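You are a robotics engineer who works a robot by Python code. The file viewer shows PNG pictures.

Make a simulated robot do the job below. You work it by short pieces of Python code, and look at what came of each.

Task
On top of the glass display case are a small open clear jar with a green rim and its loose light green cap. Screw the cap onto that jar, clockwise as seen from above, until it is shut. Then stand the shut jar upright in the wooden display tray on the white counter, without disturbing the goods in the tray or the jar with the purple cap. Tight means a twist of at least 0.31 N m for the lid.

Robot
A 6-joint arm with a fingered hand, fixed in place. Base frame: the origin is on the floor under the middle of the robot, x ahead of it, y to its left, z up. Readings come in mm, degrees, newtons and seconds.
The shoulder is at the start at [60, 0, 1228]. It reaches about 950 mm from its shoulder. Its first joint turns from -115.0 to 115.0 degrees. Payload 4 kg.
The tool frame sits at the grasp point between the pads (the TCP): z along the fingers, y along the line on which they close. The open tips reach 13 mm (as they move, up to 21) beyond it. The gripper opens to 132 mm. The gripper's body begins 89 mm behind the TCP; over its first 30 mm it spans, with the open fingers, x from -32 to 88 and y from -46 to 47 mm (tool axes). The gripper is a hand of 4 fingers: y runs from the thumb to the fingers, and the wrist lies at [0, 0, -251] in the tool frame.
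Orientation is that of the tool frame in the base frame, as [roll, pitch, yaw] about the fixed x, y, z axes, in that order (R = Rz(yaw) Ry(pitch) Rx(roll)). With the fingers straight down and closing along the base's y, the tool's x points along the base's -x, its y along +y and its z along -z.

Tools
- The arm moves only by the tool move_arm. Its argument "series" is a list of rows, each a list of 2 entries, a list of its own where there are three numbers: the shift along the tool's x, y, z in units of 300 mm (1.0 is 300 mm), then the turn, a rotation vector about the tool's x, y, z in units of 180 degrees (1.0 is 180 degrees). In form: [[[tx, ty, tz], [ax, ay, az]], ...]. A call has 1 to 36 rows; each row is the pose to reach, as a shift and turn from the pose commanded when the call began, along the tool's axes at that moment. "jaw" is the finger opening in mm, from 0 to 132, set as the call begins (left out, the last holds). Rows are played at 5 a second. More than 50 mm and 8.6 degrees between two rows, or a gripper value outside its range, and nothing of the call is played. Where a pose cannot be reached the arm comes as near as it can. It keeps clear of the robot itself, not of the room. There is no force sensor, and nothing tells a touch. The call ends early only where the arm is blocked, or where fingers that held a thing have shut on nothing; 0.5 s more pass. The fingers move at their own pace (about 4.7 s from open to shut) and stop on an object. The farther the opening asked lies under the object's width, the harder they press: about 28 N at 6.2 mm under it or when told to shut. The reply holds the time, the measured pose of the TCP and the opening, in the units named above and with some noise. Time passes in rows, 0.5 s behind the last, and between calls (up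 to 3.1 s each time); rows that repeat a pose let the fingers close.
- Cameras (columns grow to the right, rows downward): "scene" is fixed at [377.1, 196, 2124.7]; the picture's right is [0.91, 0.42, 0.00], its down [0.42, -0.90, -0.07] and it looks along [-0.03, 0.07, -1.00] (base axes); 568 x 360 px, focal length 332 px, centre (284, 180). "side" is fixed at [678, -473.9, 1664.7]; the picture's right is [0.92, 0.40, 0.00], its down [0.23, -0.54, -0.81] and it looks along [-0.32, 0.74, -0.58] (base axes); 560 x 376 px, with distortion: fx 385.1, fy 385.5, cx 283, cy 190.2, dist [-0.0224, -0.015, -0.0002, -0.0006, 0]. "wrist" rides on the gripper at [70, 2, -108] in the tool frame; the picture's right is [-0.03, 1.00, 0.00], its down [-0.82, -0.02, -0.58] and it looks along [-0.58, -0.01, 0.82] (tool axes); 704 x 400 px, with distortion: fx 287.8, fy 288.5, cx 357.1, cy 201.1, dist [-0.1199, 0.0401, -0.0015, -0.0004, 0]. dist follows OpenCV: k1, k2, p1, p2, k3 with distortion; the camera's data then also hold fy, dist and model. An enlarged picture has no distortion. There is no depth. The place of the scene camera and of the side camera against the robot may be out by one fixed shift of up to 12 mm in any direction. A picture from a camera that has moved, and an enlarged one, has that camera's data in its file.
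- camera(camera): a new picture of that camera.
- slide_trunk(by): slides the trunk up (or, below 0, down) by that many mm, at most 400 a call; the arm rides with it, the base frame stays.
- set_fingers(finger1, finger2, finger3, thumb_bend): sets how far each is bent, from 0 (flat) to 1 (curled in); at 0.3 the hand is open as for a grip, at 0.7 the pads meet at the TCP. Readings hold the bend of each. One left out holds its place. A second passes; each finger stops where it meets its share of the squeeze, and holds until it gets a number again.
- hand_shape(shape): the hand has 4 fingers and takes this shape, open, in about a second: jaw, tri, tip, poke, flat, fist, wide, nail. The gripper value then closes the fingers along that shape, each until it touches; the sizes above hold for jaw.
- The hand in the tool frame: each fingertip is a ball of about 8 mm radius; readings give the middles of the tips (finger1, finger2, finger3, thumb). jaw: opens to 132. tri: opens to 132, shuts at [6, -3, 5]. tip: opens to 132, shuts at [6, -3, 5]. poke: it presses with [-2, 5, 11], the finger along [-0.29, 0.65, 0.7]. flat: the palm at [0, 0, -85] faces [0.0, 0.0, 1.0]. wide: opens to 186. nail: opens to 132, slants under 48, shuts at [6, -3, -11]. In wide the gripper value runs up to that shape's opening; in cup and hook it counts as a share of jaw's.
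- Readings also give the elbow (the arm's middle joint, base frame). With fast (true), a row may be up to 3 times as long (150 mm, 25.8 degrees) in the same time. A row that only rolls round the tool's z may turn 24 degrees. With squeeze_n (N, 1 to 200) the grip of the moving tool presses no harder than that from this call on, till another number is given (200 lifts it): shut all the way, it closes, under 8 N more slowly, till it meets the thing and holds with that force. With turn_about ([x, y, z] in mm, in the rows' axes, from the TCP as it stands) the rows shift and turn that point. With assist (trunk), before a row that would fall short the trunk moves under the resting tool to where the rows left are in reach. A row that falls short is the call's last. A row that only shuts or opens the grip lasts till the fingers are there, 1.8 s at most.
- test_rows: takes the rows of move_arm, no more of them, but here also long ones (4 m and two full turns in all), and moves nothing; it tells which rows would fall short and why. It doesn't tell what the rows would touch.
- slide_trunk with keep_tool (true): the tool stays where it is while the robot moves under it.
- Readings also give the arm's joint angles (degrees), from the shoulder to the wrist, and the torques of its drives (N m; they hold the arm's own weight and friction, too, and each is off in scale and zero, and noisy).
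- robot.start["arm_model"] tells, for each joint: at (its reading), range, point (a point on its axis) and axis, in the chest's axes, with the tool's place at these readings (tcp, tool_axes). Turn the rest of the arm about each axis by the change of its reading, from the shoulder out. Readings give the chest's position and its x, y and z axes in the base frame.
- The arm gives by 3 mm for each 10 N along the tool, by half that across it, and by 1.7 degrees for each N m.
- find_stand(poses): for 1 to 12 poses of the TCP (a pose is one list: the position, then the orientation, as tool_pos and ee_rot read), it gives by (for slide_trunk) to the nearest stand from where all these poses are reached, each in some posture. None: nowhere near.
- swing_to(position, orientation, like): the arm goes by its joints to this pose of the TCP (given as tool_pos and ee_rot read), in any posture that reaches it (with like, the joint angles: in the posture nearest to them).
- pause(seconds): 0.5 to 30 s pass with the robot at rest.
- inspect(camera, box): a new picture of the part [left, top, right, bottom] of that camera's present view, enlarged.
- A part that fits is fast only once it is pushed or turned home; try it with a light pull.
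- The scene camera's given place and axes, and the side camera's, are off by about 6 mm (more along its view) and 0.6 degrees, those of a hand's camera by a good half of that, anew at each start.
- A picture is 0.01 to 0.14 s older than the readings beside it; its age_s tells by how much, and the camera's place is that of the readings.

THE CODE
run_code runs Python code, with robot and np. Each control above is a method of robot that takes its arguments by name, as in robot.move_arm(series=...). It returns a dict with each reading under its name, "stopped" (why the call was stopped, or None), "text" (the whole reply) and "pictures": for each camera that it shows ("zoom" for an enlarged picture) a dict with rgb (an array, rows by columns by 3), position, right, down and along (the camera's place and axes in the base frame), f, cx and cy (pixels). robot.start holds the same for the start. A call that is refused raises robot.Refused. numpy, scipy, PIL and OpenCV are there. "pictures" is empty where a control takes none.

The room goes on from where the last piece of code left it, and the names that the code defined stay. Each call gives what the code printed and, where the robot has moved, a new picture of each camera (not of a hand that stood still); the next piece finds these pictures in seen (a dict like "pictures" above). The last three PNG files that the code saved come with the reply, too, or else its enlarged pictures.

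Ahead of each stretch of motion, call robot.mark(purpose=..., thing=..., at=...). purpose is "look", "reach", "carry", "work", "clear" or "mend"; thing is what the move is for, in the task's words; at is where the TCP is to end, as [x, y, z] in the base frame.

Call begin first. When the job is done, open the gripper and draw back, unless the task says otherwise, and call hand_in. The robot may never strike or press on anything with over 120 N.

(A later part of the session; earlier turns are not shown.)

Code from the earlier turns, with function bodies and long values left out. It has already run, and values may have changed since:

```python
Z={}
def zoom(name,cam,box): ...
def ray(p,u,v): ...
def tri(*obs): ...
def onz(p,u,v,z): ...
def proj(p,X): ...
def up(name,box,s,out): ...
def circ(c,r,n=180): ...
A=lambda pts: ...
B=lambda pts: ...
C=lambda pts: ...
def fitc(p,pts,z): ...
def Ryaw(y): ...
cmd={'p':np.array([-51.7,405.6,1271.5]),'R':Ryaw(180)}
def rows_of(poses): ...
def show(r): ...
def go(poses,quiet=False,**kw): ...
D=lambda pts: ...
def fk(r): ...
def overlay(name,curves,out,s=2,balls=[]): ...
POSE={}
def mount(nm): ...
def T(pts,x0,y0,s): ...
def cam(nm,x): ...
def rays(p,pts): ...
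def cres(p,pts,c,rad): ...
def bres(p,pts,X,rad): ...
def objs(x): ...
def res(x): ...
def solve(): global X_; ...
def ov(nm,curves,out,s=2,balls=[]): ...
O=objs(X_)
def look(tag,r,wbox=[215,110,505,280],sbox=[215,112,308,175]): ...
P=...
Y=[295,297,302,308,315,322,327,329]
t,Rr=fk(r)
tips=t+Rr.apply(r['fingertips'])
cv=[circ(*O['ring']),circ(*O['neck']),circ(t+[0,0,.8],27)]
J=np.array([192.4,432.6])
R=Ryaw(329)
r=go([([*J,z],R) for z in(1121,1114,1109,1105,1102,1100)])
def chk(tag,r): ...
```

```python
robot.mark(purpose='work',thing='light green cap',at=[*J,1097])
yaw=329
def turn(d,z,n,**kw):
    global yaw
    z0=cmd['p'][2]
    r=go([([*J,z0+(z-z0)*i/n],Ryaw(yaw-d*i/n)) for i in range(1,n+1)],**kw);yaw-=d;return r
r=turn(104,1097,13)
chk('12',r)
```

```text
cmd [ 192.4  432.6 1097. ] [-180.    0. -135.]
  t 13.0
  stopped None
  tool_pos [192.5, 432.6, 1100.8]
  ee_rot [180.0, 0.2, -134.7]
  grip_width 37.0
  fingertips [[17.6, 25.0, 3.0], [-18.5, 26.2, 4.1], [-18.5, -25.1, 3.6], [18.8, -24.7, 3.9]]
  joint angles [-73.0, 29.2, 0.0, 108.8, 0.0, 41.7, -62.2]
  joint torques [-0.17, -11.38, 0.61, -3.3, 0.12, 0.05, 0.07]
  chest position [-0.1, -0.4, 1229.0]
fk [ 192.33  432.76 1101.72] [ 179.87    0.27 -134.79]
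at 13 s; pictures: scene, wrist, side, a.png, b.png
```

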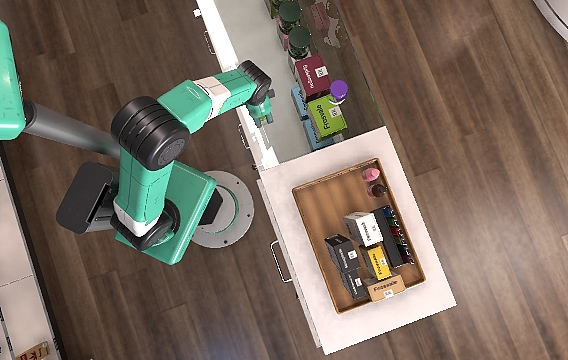

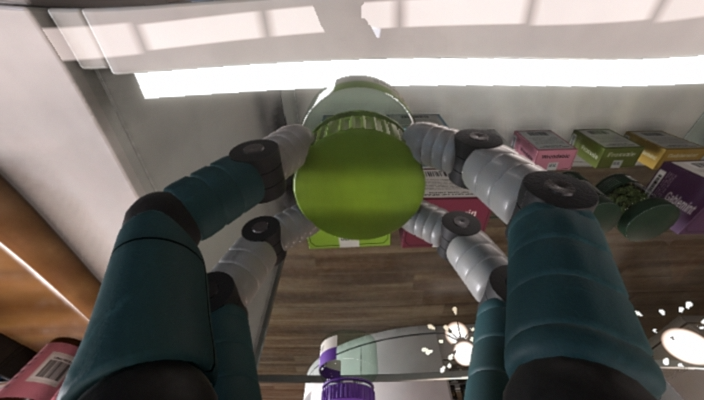

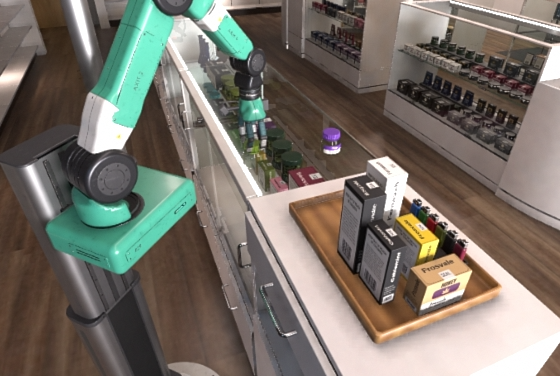

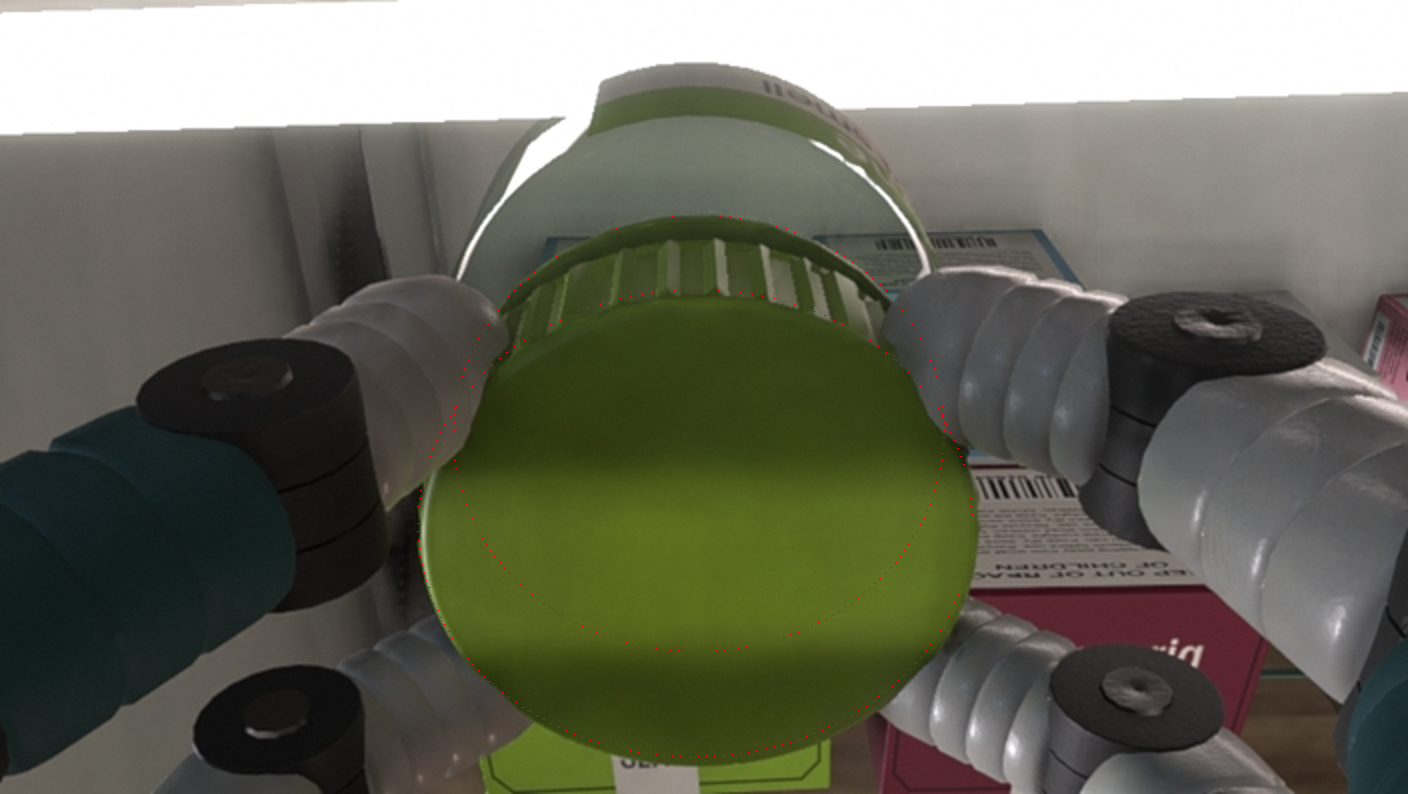

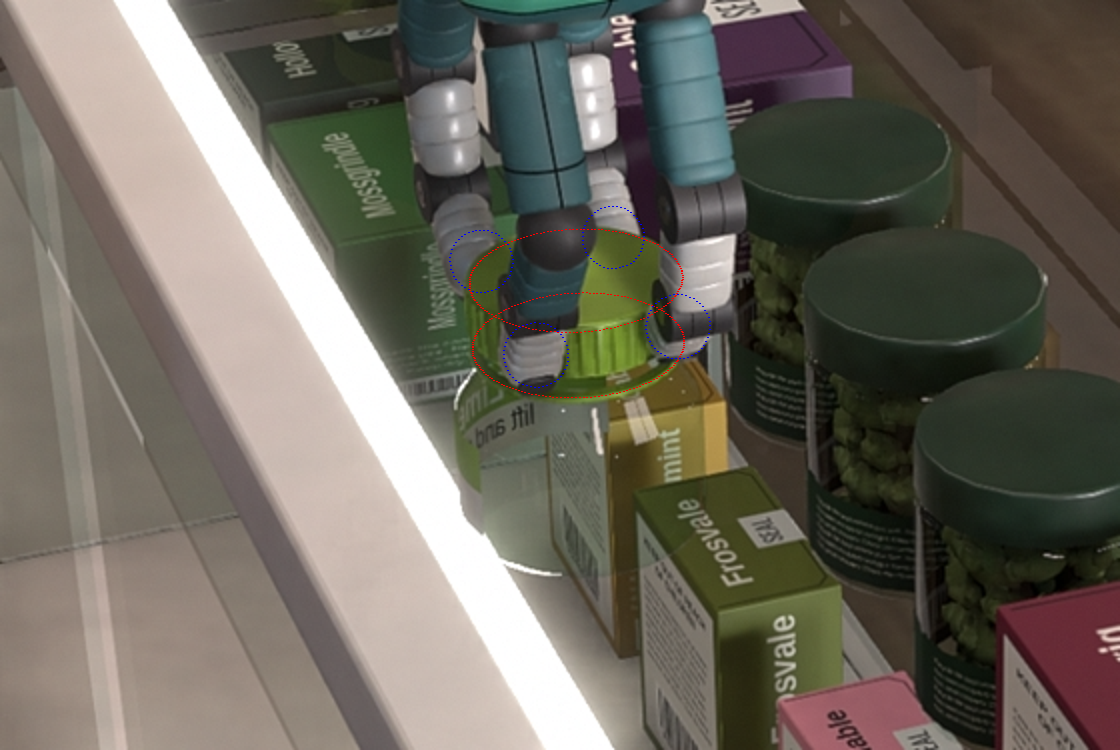

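```python
r=turn(128,1094,12)
chk('13',r)
```

```text
cmd [ 192.4  432.6 1094. ] [-180.    0.   97.]
  t 15.9
  stopped None
  tool_pos [191.9, 432.9, 1099.2]
  ee_rot [179.9, -0.1, 97.3]
  grip_width 37.1
  fingertips [[17.6, 25.0, 3.0], [-18.5, 26.2, 4.1], [-18.5, -25.1, 3.6], [18.8, -24.7, 3.9]]
  joint angles [-73.0, 29.6, 0.0, 108.6, 0.0, 41.6, 65.7]
  joint torques [1.31, -9.88, 0.32, -1.58, -0.25, 0.14, 0.04]
  chest position [-0.4, -0.4, 1229.0]
fk [ 192.67  433.85 1099.36] [179.91  -0.18  97.31]
at 16 s; pictures: scene, wrist, side, a.png, b.png
```

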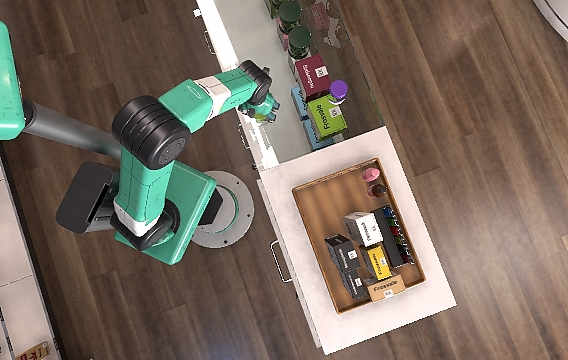

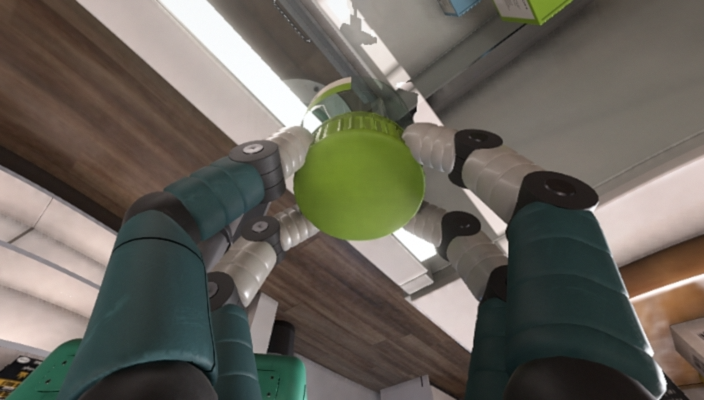

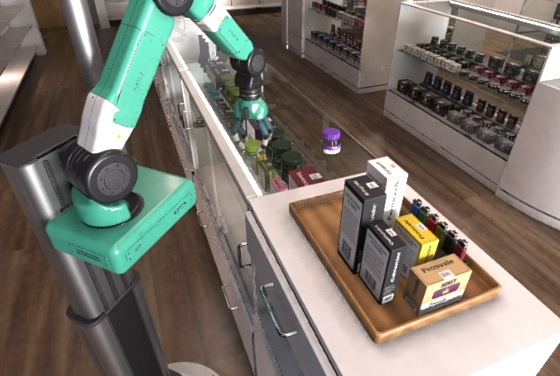

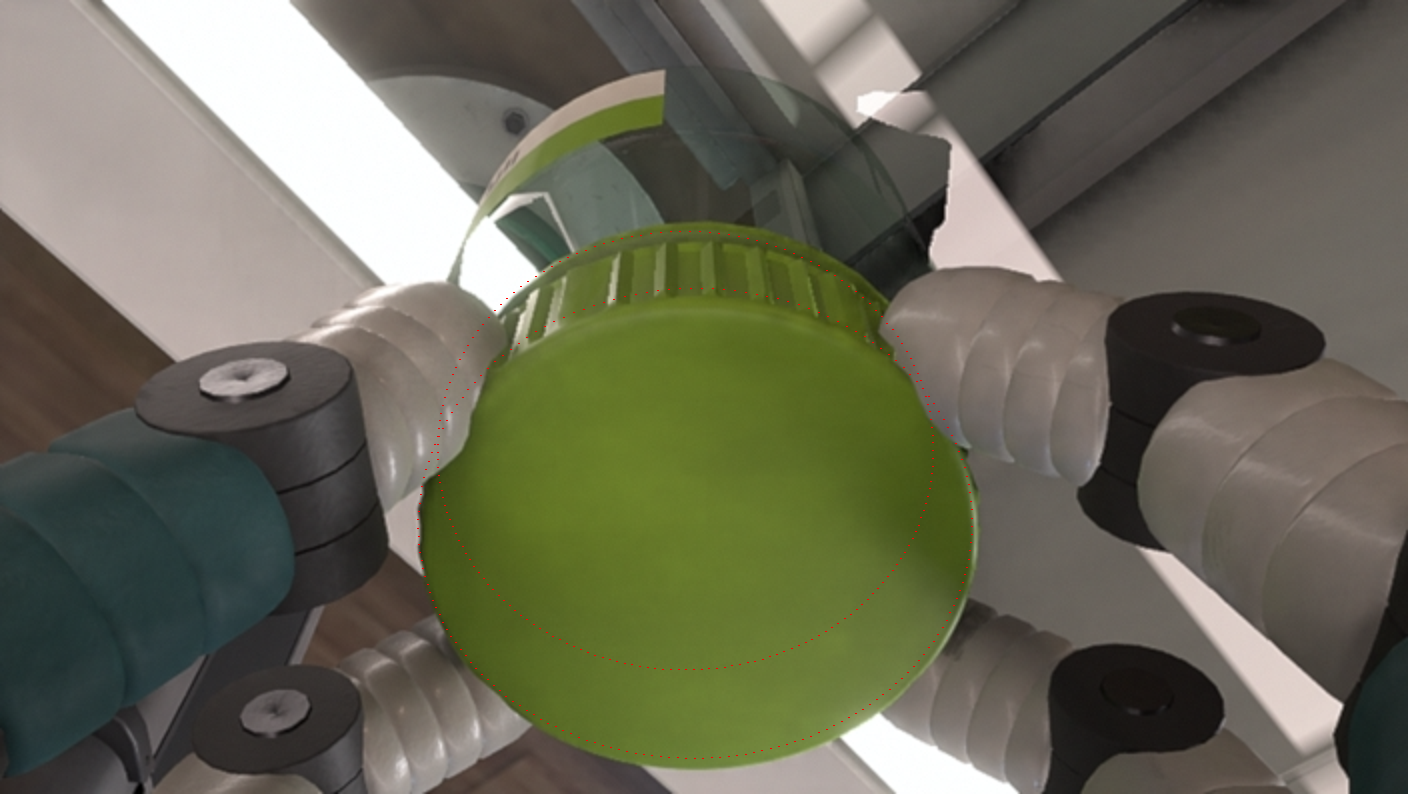

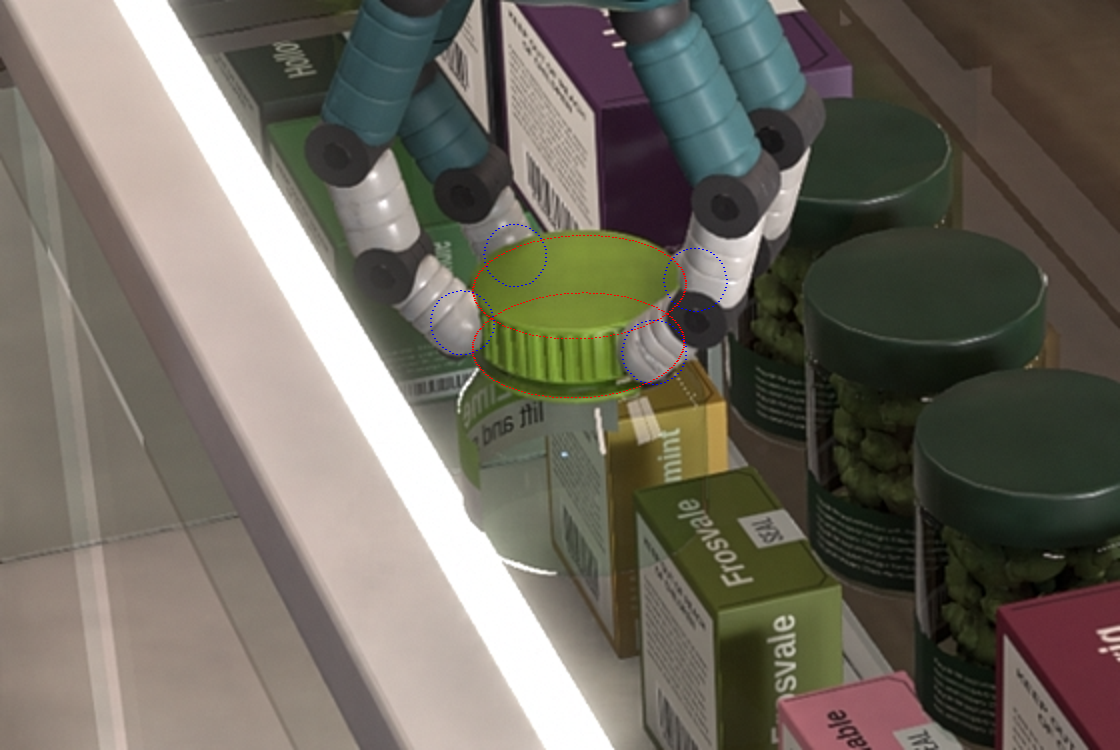

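```python
r=turn(102,1090.5,10)
chk('14',r)
```

```text
cmd [ 192.4  432.6 1090.5] [180.   0.  -5.]
  t 18.4
  stopped None
  tool_pos [194.6, 432.7, 1099.2]
  ee_rot [-179.7, -0.1, -4.6]
  grip_width 37.4
  fingertips [[17.6, 25.0, 3.0], [-18.5, 26.2, 4.1], [-18.8, -23.8, 4.5], [20.3, -24.5, 3.7]]
  joint angles [-72.9, 29.7, 0.0, 108.6, 0.0, 41.5, 167.5]
  joint torques [-0.03, -8.26, 0.57, -1.5, 0.24, -0.51, 0.15]
  chest position [0.2, -0.2, 1228.7]
fk [ 193.51  433.8  1098.27] [-179.81   -0.05   -4.59]
at 18 s; pictures: scene, wrist, side, a.png, b.png
```

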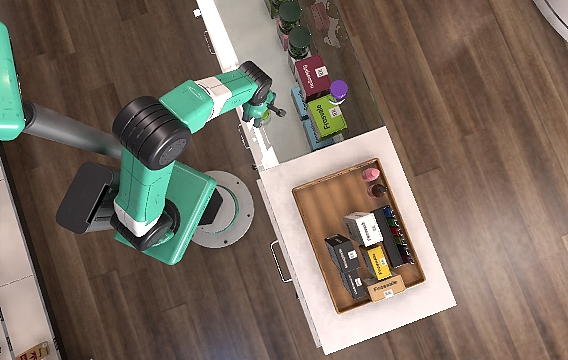

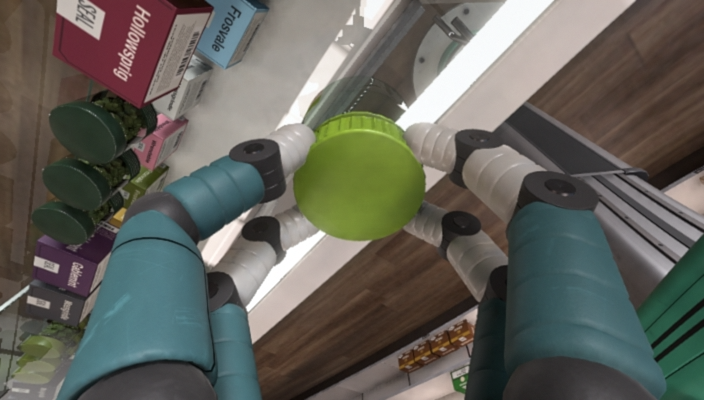

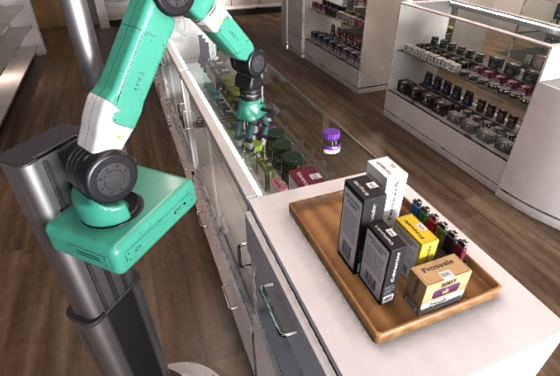

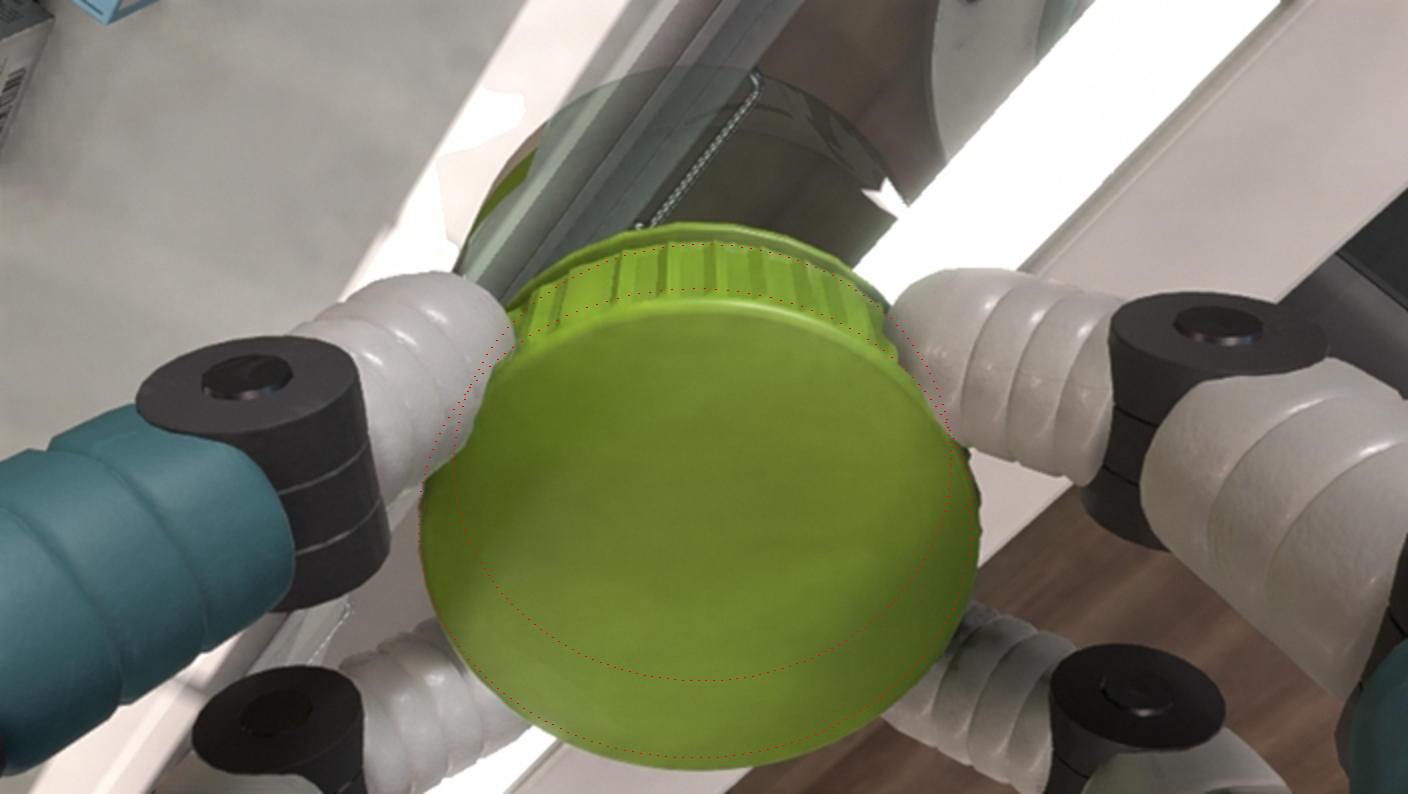

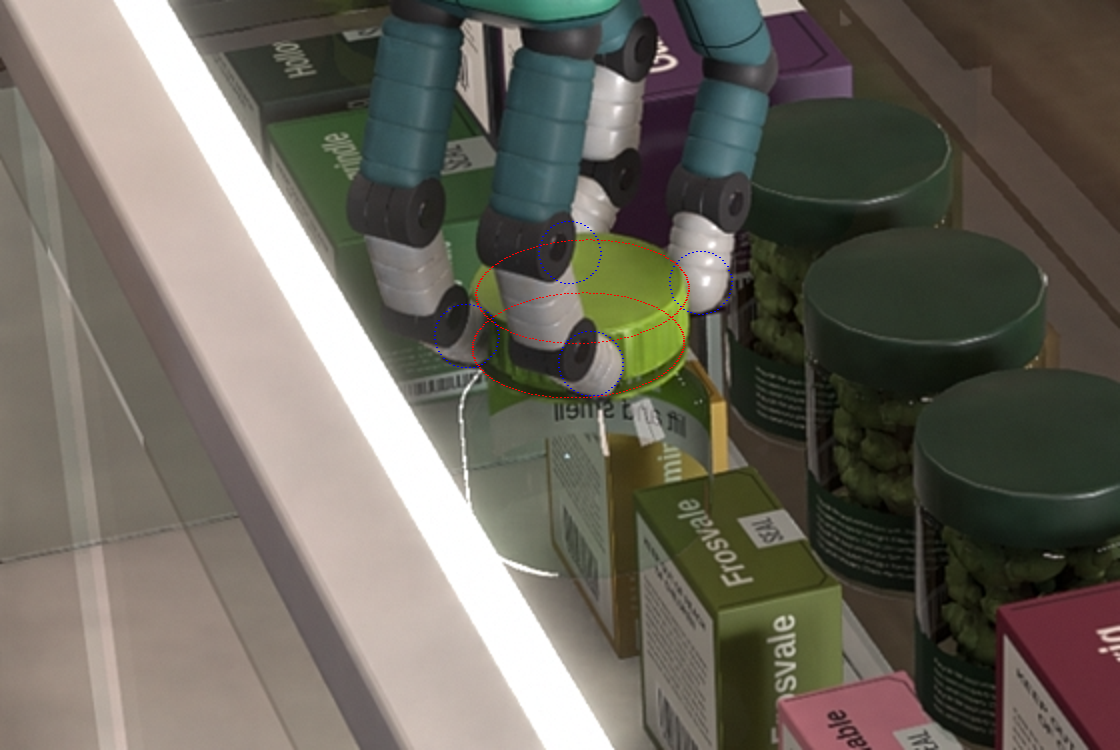

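```python
robot.mark(purpose='work',thing='light green cap',at=[*J,1098])
seq=[(1096,-5),(1100,-5),(1101,-5),(1101,8),(1101,30),(1101,52),(1101,74),(1101,92),(1101,100),(1097,100),(1092,100),(1087,100),(1083,100)]
r=go([([*J,z],Ryaw(y)) for z,y in seq]);yaw=100
chk('15',r)
```

```text
cmd [ 192.4  432.6 1083. ] [180.   0. 100.]
  t 21.2
  stopped None
  tool_pos [193.3, 433.2, 1097.1]
  ee_rot [179.4, -0.5, 100.1]
  grip_width 38.6
  fingertips [[17.6, 25.0, 3.0], [-18.5, 26.2, 4.1], [-18.2, -24.1, 2.1], [20.0, -22.9, 3.1]]
  joint angles [-73.1, 29.7, 0.0, 109.0, -0.5, 40.6, 63.4]
  joint torques [0.08, -1.02, 0.74, 2.5, -0.16, -0.16, 0.03]
  chest position [-0.9, -2.1, 1228.5]
fk [ 193.57  434.64 1096.51] [179.39  -0.47 100.09]
at 21 s; pictures: scene, wrist, side, a.png, b.png
```

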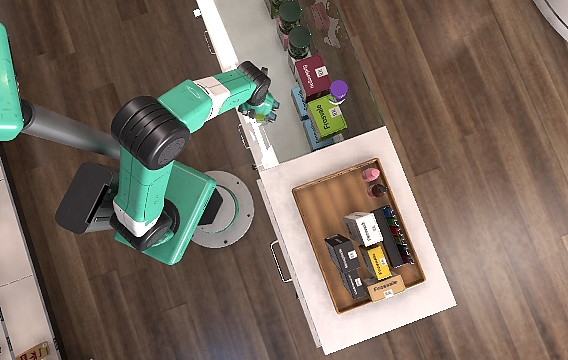

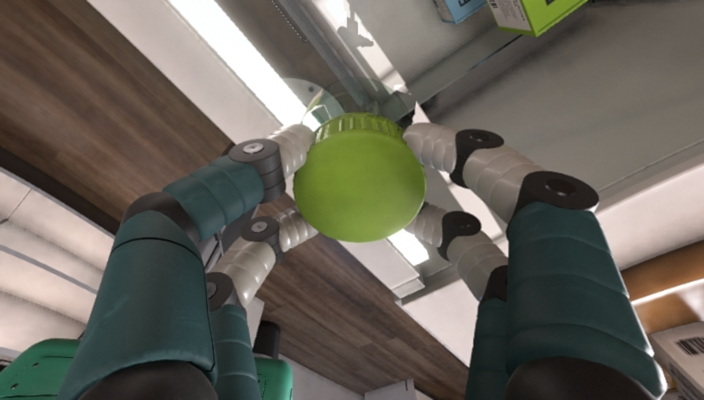

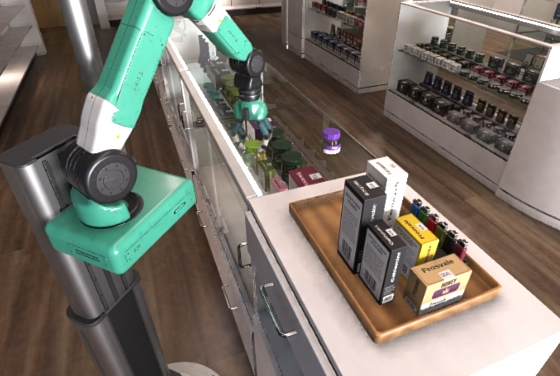

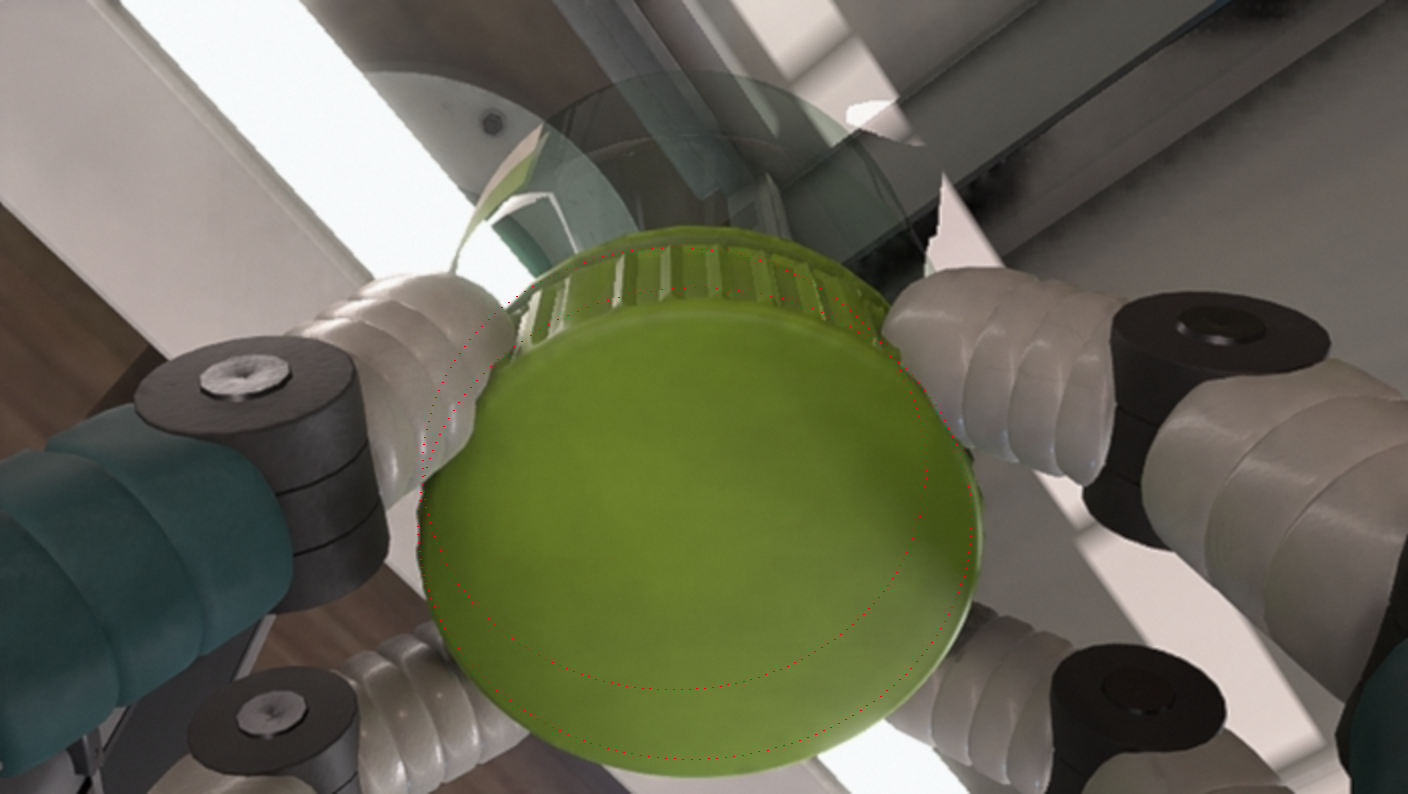

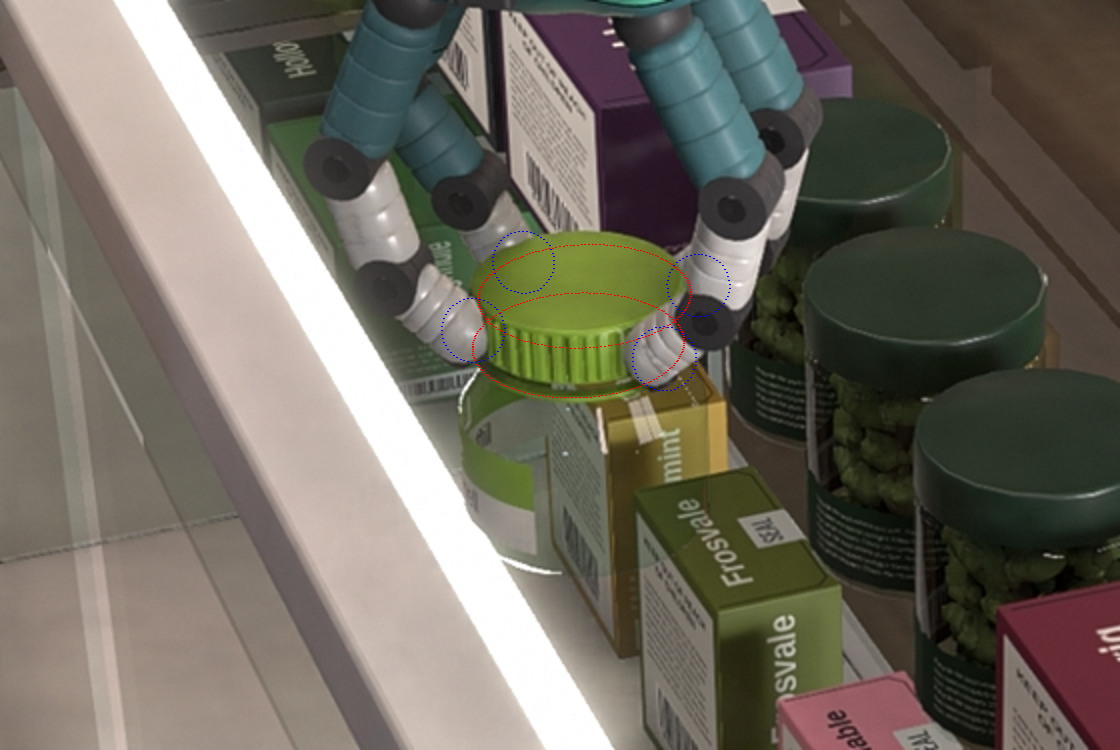

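```python
r=turn(36,1081,8)
chk('16',r)
```

```text
cmd [ 192.4  432.6 1081. ] [180.   0.  64.]
  t 23.3
  stopped None
  tool_pos [193.0, 433.7, 1096.9]
  ee_rot [179.7, -0.7, 64.8]
  grip_width 39.3
  fingertips [[17.6, 25.0, 3.0], [-18.5, 26.2, 4.1], [-18.2, -24.1, 2.1], [19.5, -24.1, 2.6]]
  joint angles [-73.1, 29.9, 0.0, 108.6, -0.4, 40.9, 98.7]
  joint torques [-0.07, 0.45, 0.57, 2.88, 0.55, 0.17, 0.32]
  chest position [-0.6, -2.0, 1228.2]
fk [ 193.72  436.03 1096.2 ] [179.82  -0.63  64.71]
at 23 s; pictures: scene, wrist, side, a.png, b.png
```

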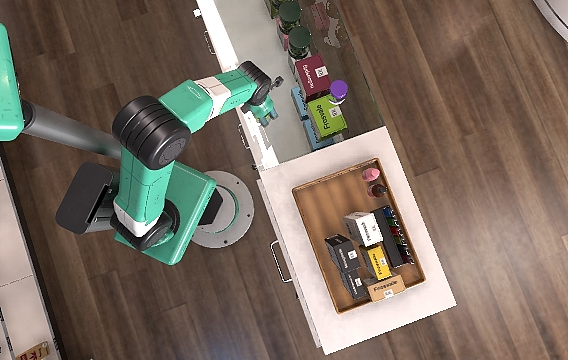

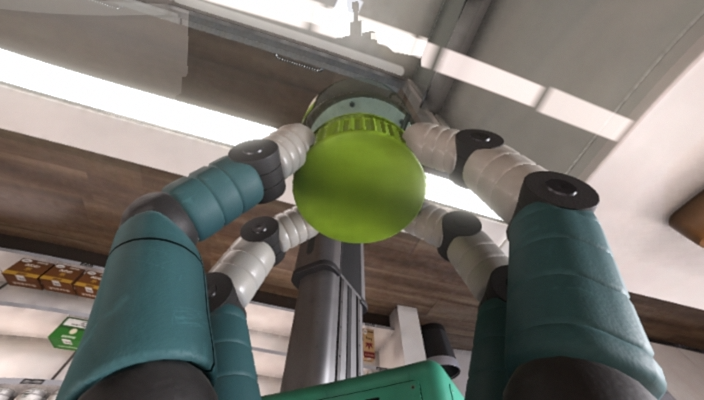

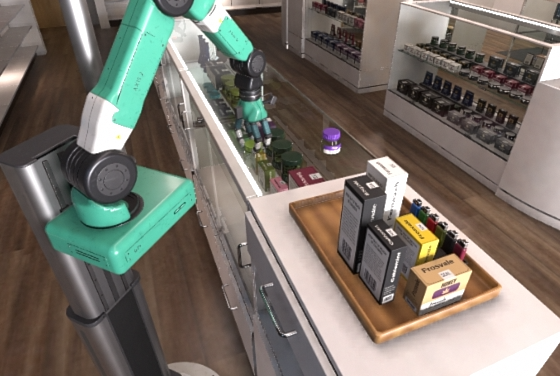

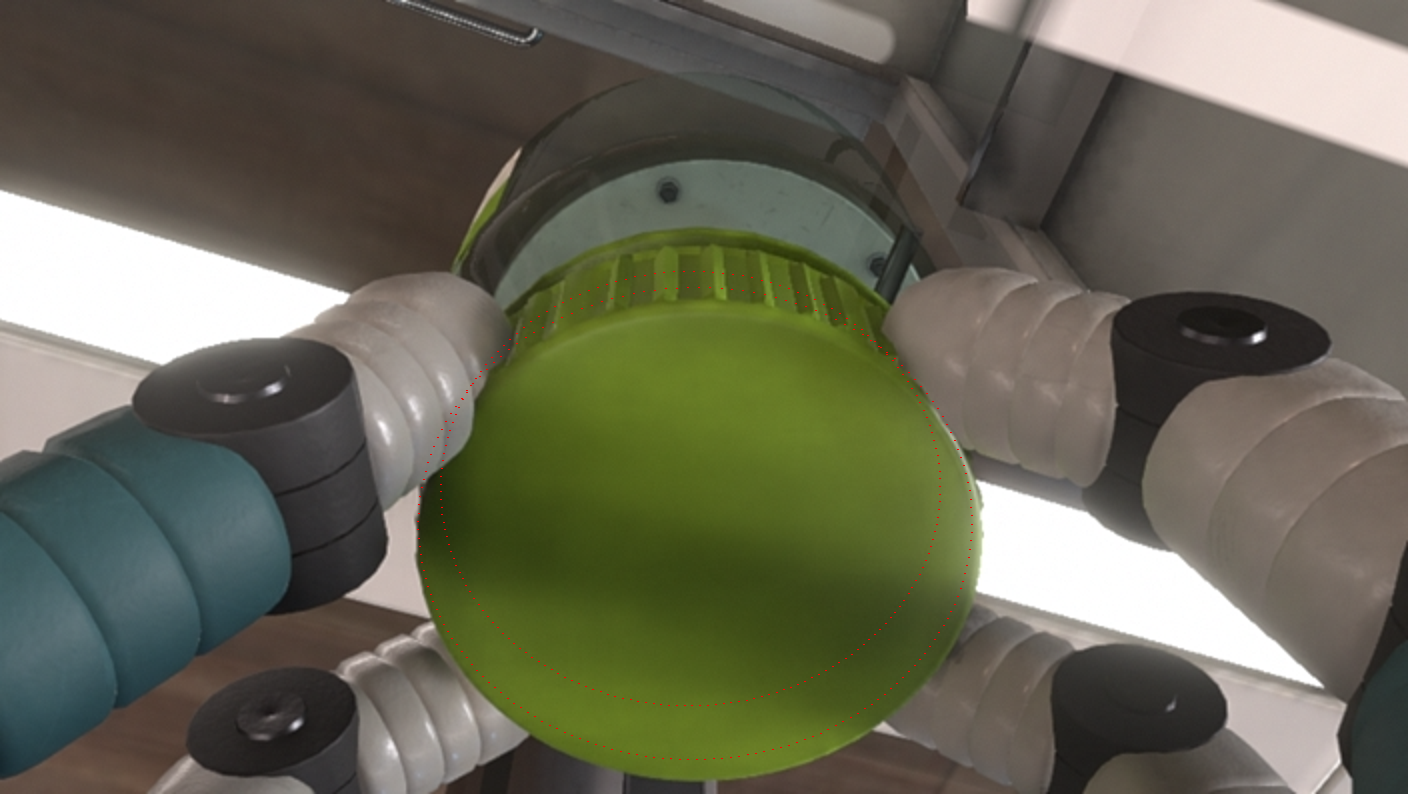

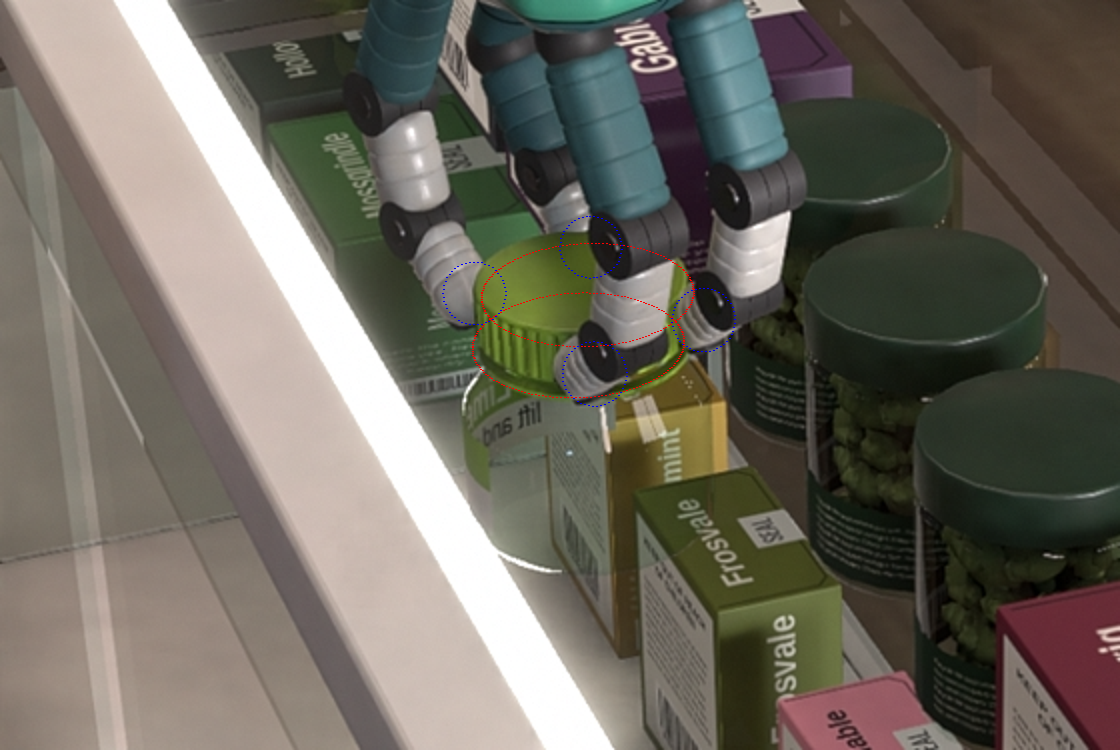

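```python
seq=[(1078.5,63),(1076,61),(1074.5,58),(1074,54),(1074,50),(1074,46),(1074,42)]
r=go([([*J,z],Ryaw(y)) for z,y in seq]);yaw=42
chk('17',r)
```

```text
cmd [ 192.4  432.6 1074. ] [180.   0.  42.]
  t 25.0
  stopped None
  tool_pos [193.2, 435.5, 1095.5]
  ee_rot [-179.8, -1.3, 42.8]
  grip_width 40.1
  fingertips [[18.1, 24.7, 3.4], [-18.0, 25.3, 2.8], [-18.3, -23.4, 2.4], [19.5, -24.1, 2.6]]
  joint angles [-73.2, 30.0, 0.0, 108.9, -0.7, 40.1, 121.0]
  joint torques [-1.08, 5.94, 0.78, 6.69, 0.81, 0.45, 0.49]
  chest position [-1.4, -3.8, 1229.2]
fk [ 194.02  436.9  1095.26] [-179.89   -1.09   42.74]
at 25 s; pictures: scene, wrist, side, a.png, b.png
```

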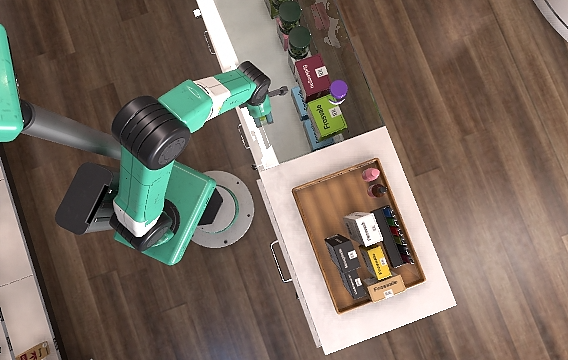

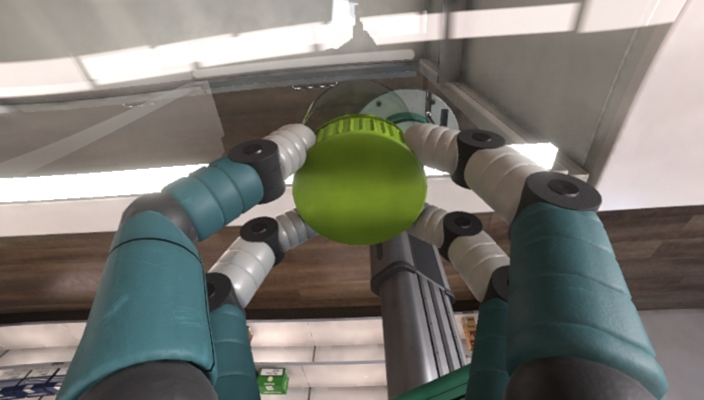

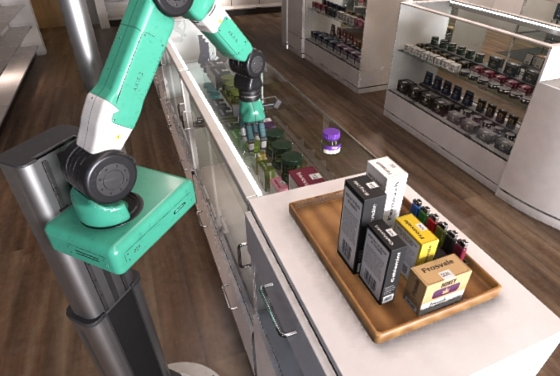

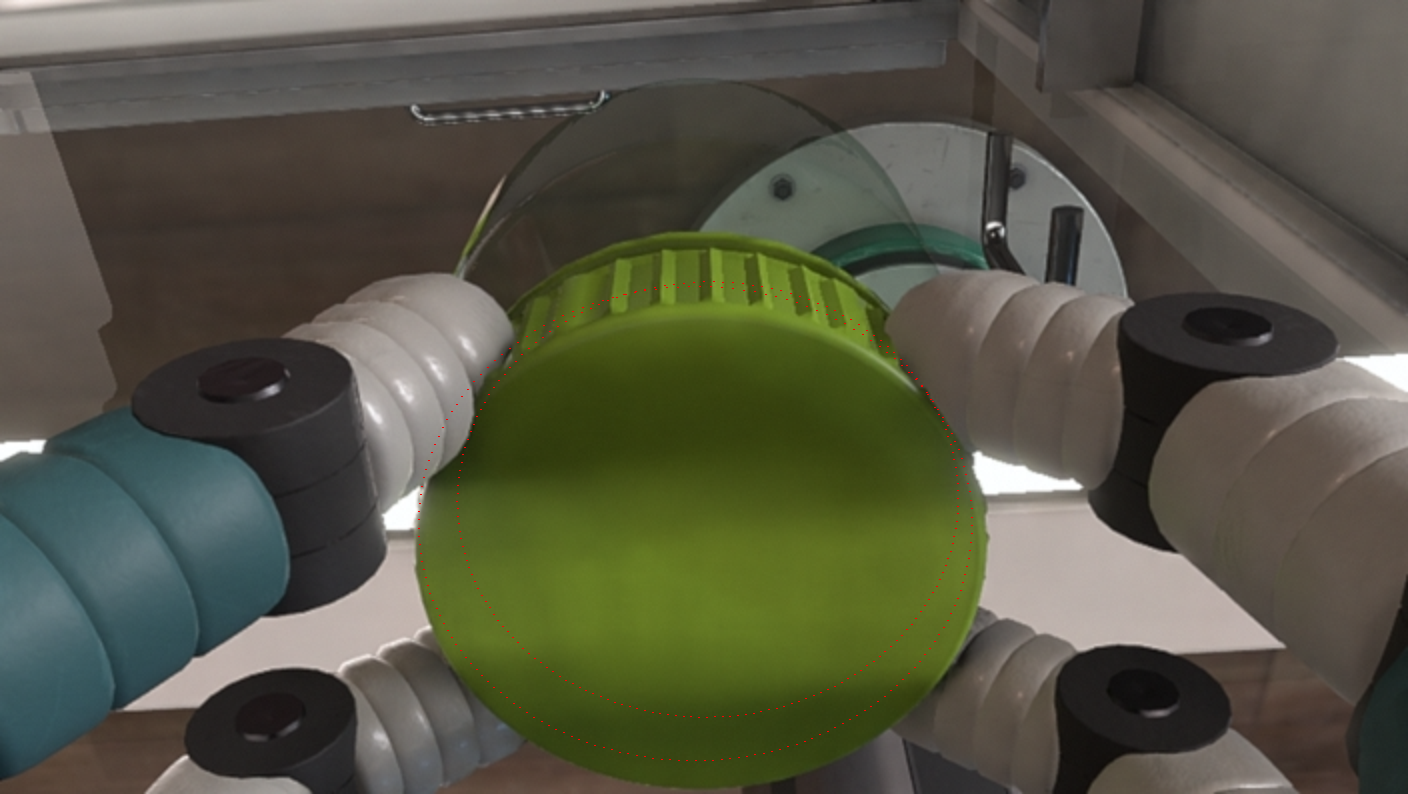

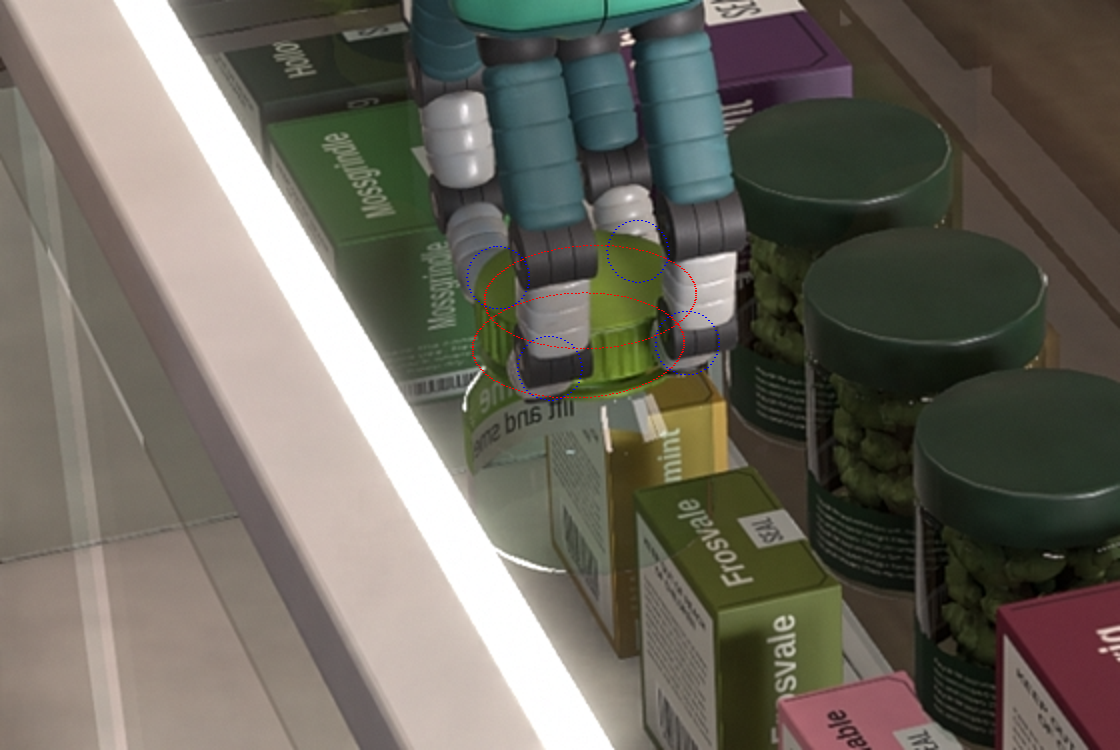

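```python
for tag,(u,v) in {'13':(665,70),'15':(543,125),'16':(521,148),'17':(504,177)}.items():
    p=cam('wr'+tag,X_);t,Rr=POSE['wr'+tag];o,d=rays(p,T([(u,v)],0,0,2));P=o+d[0]*(1040-o[2])/d[0][2];q=Rr.inv().apply(P-t)
    print(tag,np.degrees(np.arctan2(q[1],q[0])).round(1),np.hypot(*q[:2]).round(1))
c=lambda nm:cam(nm,X_)
c0=tri((c('sc2'),164,107),(c('si2'),138,150),(c('wr2'),178,170))[0]
c1=tri((c('sc2'),245,329),(c('si2'),273,350))[0];c2=tri((c('sc2'),315,52),(c('wr2'),417,280))[0]
u_=(c1-c0)[:2];u_/=np.linalg.norm(u_);v_=np.array([-u_[1],u_[0]])
uv=lambda X:(X,((X-c0)[:2]@u_).round(),((X-c0)[:2]@v_).round())
print(c0,uv(c1),uv(c2),u_,v_)
print('black top',uv(tri((c('sc2'),221,196),(c('si2'),221,105))[0]),uv(tri((c('sc2'),265,197),(c('si2'),256,98))[0]))
print('white top',uv(tri((c('sc2'),276,162),(c('si2'),258,80))[0]),uv(tri((c('sc2'),306,150),(c('si2'),288,72))[0]))
print('white foot',uv(onz(c('sc2'),253,157,1038)),'black foot',uv(onz(c('sc2'),220,196,1038)))
print('pink',uv(tri((c('sc2'),311,77),(c('wr2'),359,370))[0]))
print('black foot side',[uv(onz(c('si2'),211,218,z)) for z in(1034,1038,1042)])
zoom('sc18','scene',[283,150,403,250]);zoom('si18','side',[280,170,400,260])
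```

```text
13 -4.0 32.3
15 -33.2 32.2
16 -40.4 31.9
17 -47.7 31.3
[ 391.2  254.3 1055.1] (array([ 679.5,  -36.2, 1055.9]), np.float64(409.0), np.float64(0.0)) (array([ 595.4,  459.5, 1057.4]), np.float64(-2.0), np.float64(289.0)) [ 0.7  -0.71] [0.71 0.7 ]
black top (array([ 530.5,  165.3, 1232.9]), np.float64(161.0), np.float64(36.0)) (array([ 579.3,  188.7, 1243. ]), np.float64(179.0), np.float64(87.0))
white top (array([ 572.1,  241.4, 1239.5]), np.float64(137.0), np.float64(119.0)) (array([ 605.6,  276.2, 1241.2]), np.float64(135.0), np.float64(168.0))
white foot (array([ 574.2,  242.3, 1038. ]), np.float64(137.0), np.float64(121.0)) black foot (array([ 548.8,  153.7, 1038. ]), np.float64(182.0), np.float64(41.0))
pink (array([ 590.7,  399.7, 1134.3]), np.float64(37.0), np.float64(244.0))
black foot side [(array([ 545.7,  164.1, 1034. ]), np.float64(173.0), np.float64(46.0)), (array([ 546.6,  160.1, 1038. ]), np.float64(176.0), np.float64(44.0)), (array([ 547.5,  156. , 1042. ]), np.float64(180.0), np.float64(42.0))]
sc18 (360, 568, 3) {'position': array([ 377.1,  196. , 2124.7]), 'right': array([0.91, 0.42, 0.  ]), 'down': array([ 0.42, -0.9 , -0.07]), 'along': array([-0.03,  0.07, -1.  ]), 'f': 1195.8, 'cx': 71.6, 'cy': 108.0, 'age_s': 0.027}
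si18 (375, 560, 3) {'position': array([ 678. , -473.9, 1664.7]), 'right': array([0.92, 0.4 , 0.  ]), 'down': array([ 0.23, -0.54, -0.81]), 'along': array([-0.32,  0.74, -0.58]), 'f': 1603.0, 'cx': 41.6, 'cy': 84.1, 'age_s': 0.033}
at 25 s; pictures: sc18.png, si18.png
```

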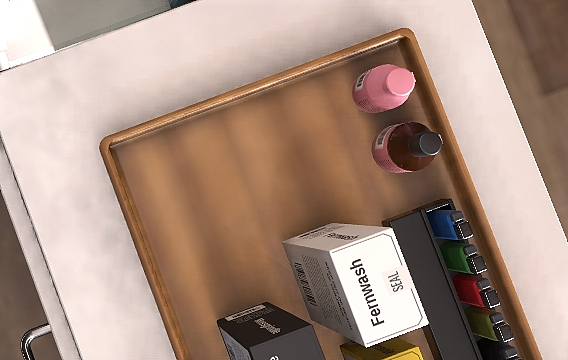

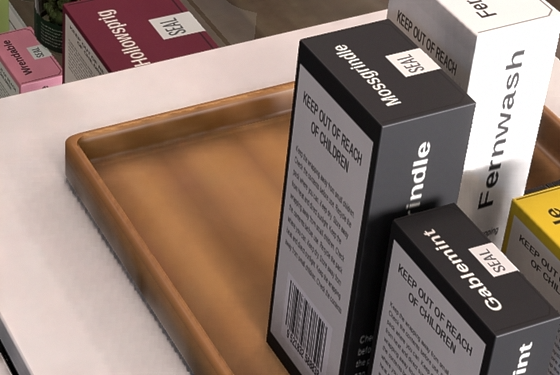

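```python
G=c0[:2]+65*u_+72*v_;print(G)
robot.mark(purpose='carry',thing='shut jar',at=[*G,1104])
path=[([*J,z],Ryaw(42)) for z in(1082,1092,1100,1112)]
n=13
for i in range(1,n+1):
    s=i/n;e=s*s*(3-2*s)
    z=np.interp(i,[0,1,2,3,5,11,12,13],[1112,1128,1142,1152,1158,1154,1148,1138])
    path.append(([*(J+(G-J)*e),z],Ryaw(42+95*min(1,i/12))))
path.append(([*G,1126],Ryaw(137)))
tr=robot.test_rows(series=rows_of(path+[([*G,1100],Ryaw(137))]));print(tr['text'])
assert 'every row is in reach' in tr['text']
r=go(path)
look('19',r,wbox=[130,0,580,255],sbox=[280,160,400,250])
ov('wr19',[],'a.png',2);t,Rr=fk(r);ov('si19',[circ(t-[0,0,65.5],31),circ([*t[:2],1038],31)],'b.png',2)
```

```text
[488.09 258.88]
every row is in reach
fingertips at the last pose, as now bent (base frame): [[492.0, 289.0, 1097.0], [518.0, 265.0, 1097.0], [485.0, 229.0, 1098.0], [457.0, 255.0, 1097.0]]
cmd [ 488.1  258.9 1126. ] [180.   0. 137.]
  t 29.1
  stopped None
  tool_pos [488.6, 257.7, 1127.8]
  ee_rot [179.9, 0.0, 136.8]
  grip_width 39.5
  fingertips [[17.7, 24.7, 3.8], [-17.7, 26.1, 4.2], [-17.4, -24.4, 3.0], [20.4, -22.2, 3.5]]
  joint angles [-31.0, 32.6, 0.0, 96.1, 0.1, 51.2, -15.8]
  joint torques [-0.18, -17.75, 0.47, -5.78, 0.01, -0.05, 0.01]
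  chest position [-0.3, -0.7, 1229.9]
fk [ 487.9   257.49 1128.39] [179.89  -0.04 136.74]
at 29 s; pictures: scene, wrist, side, a.png, b.png
```

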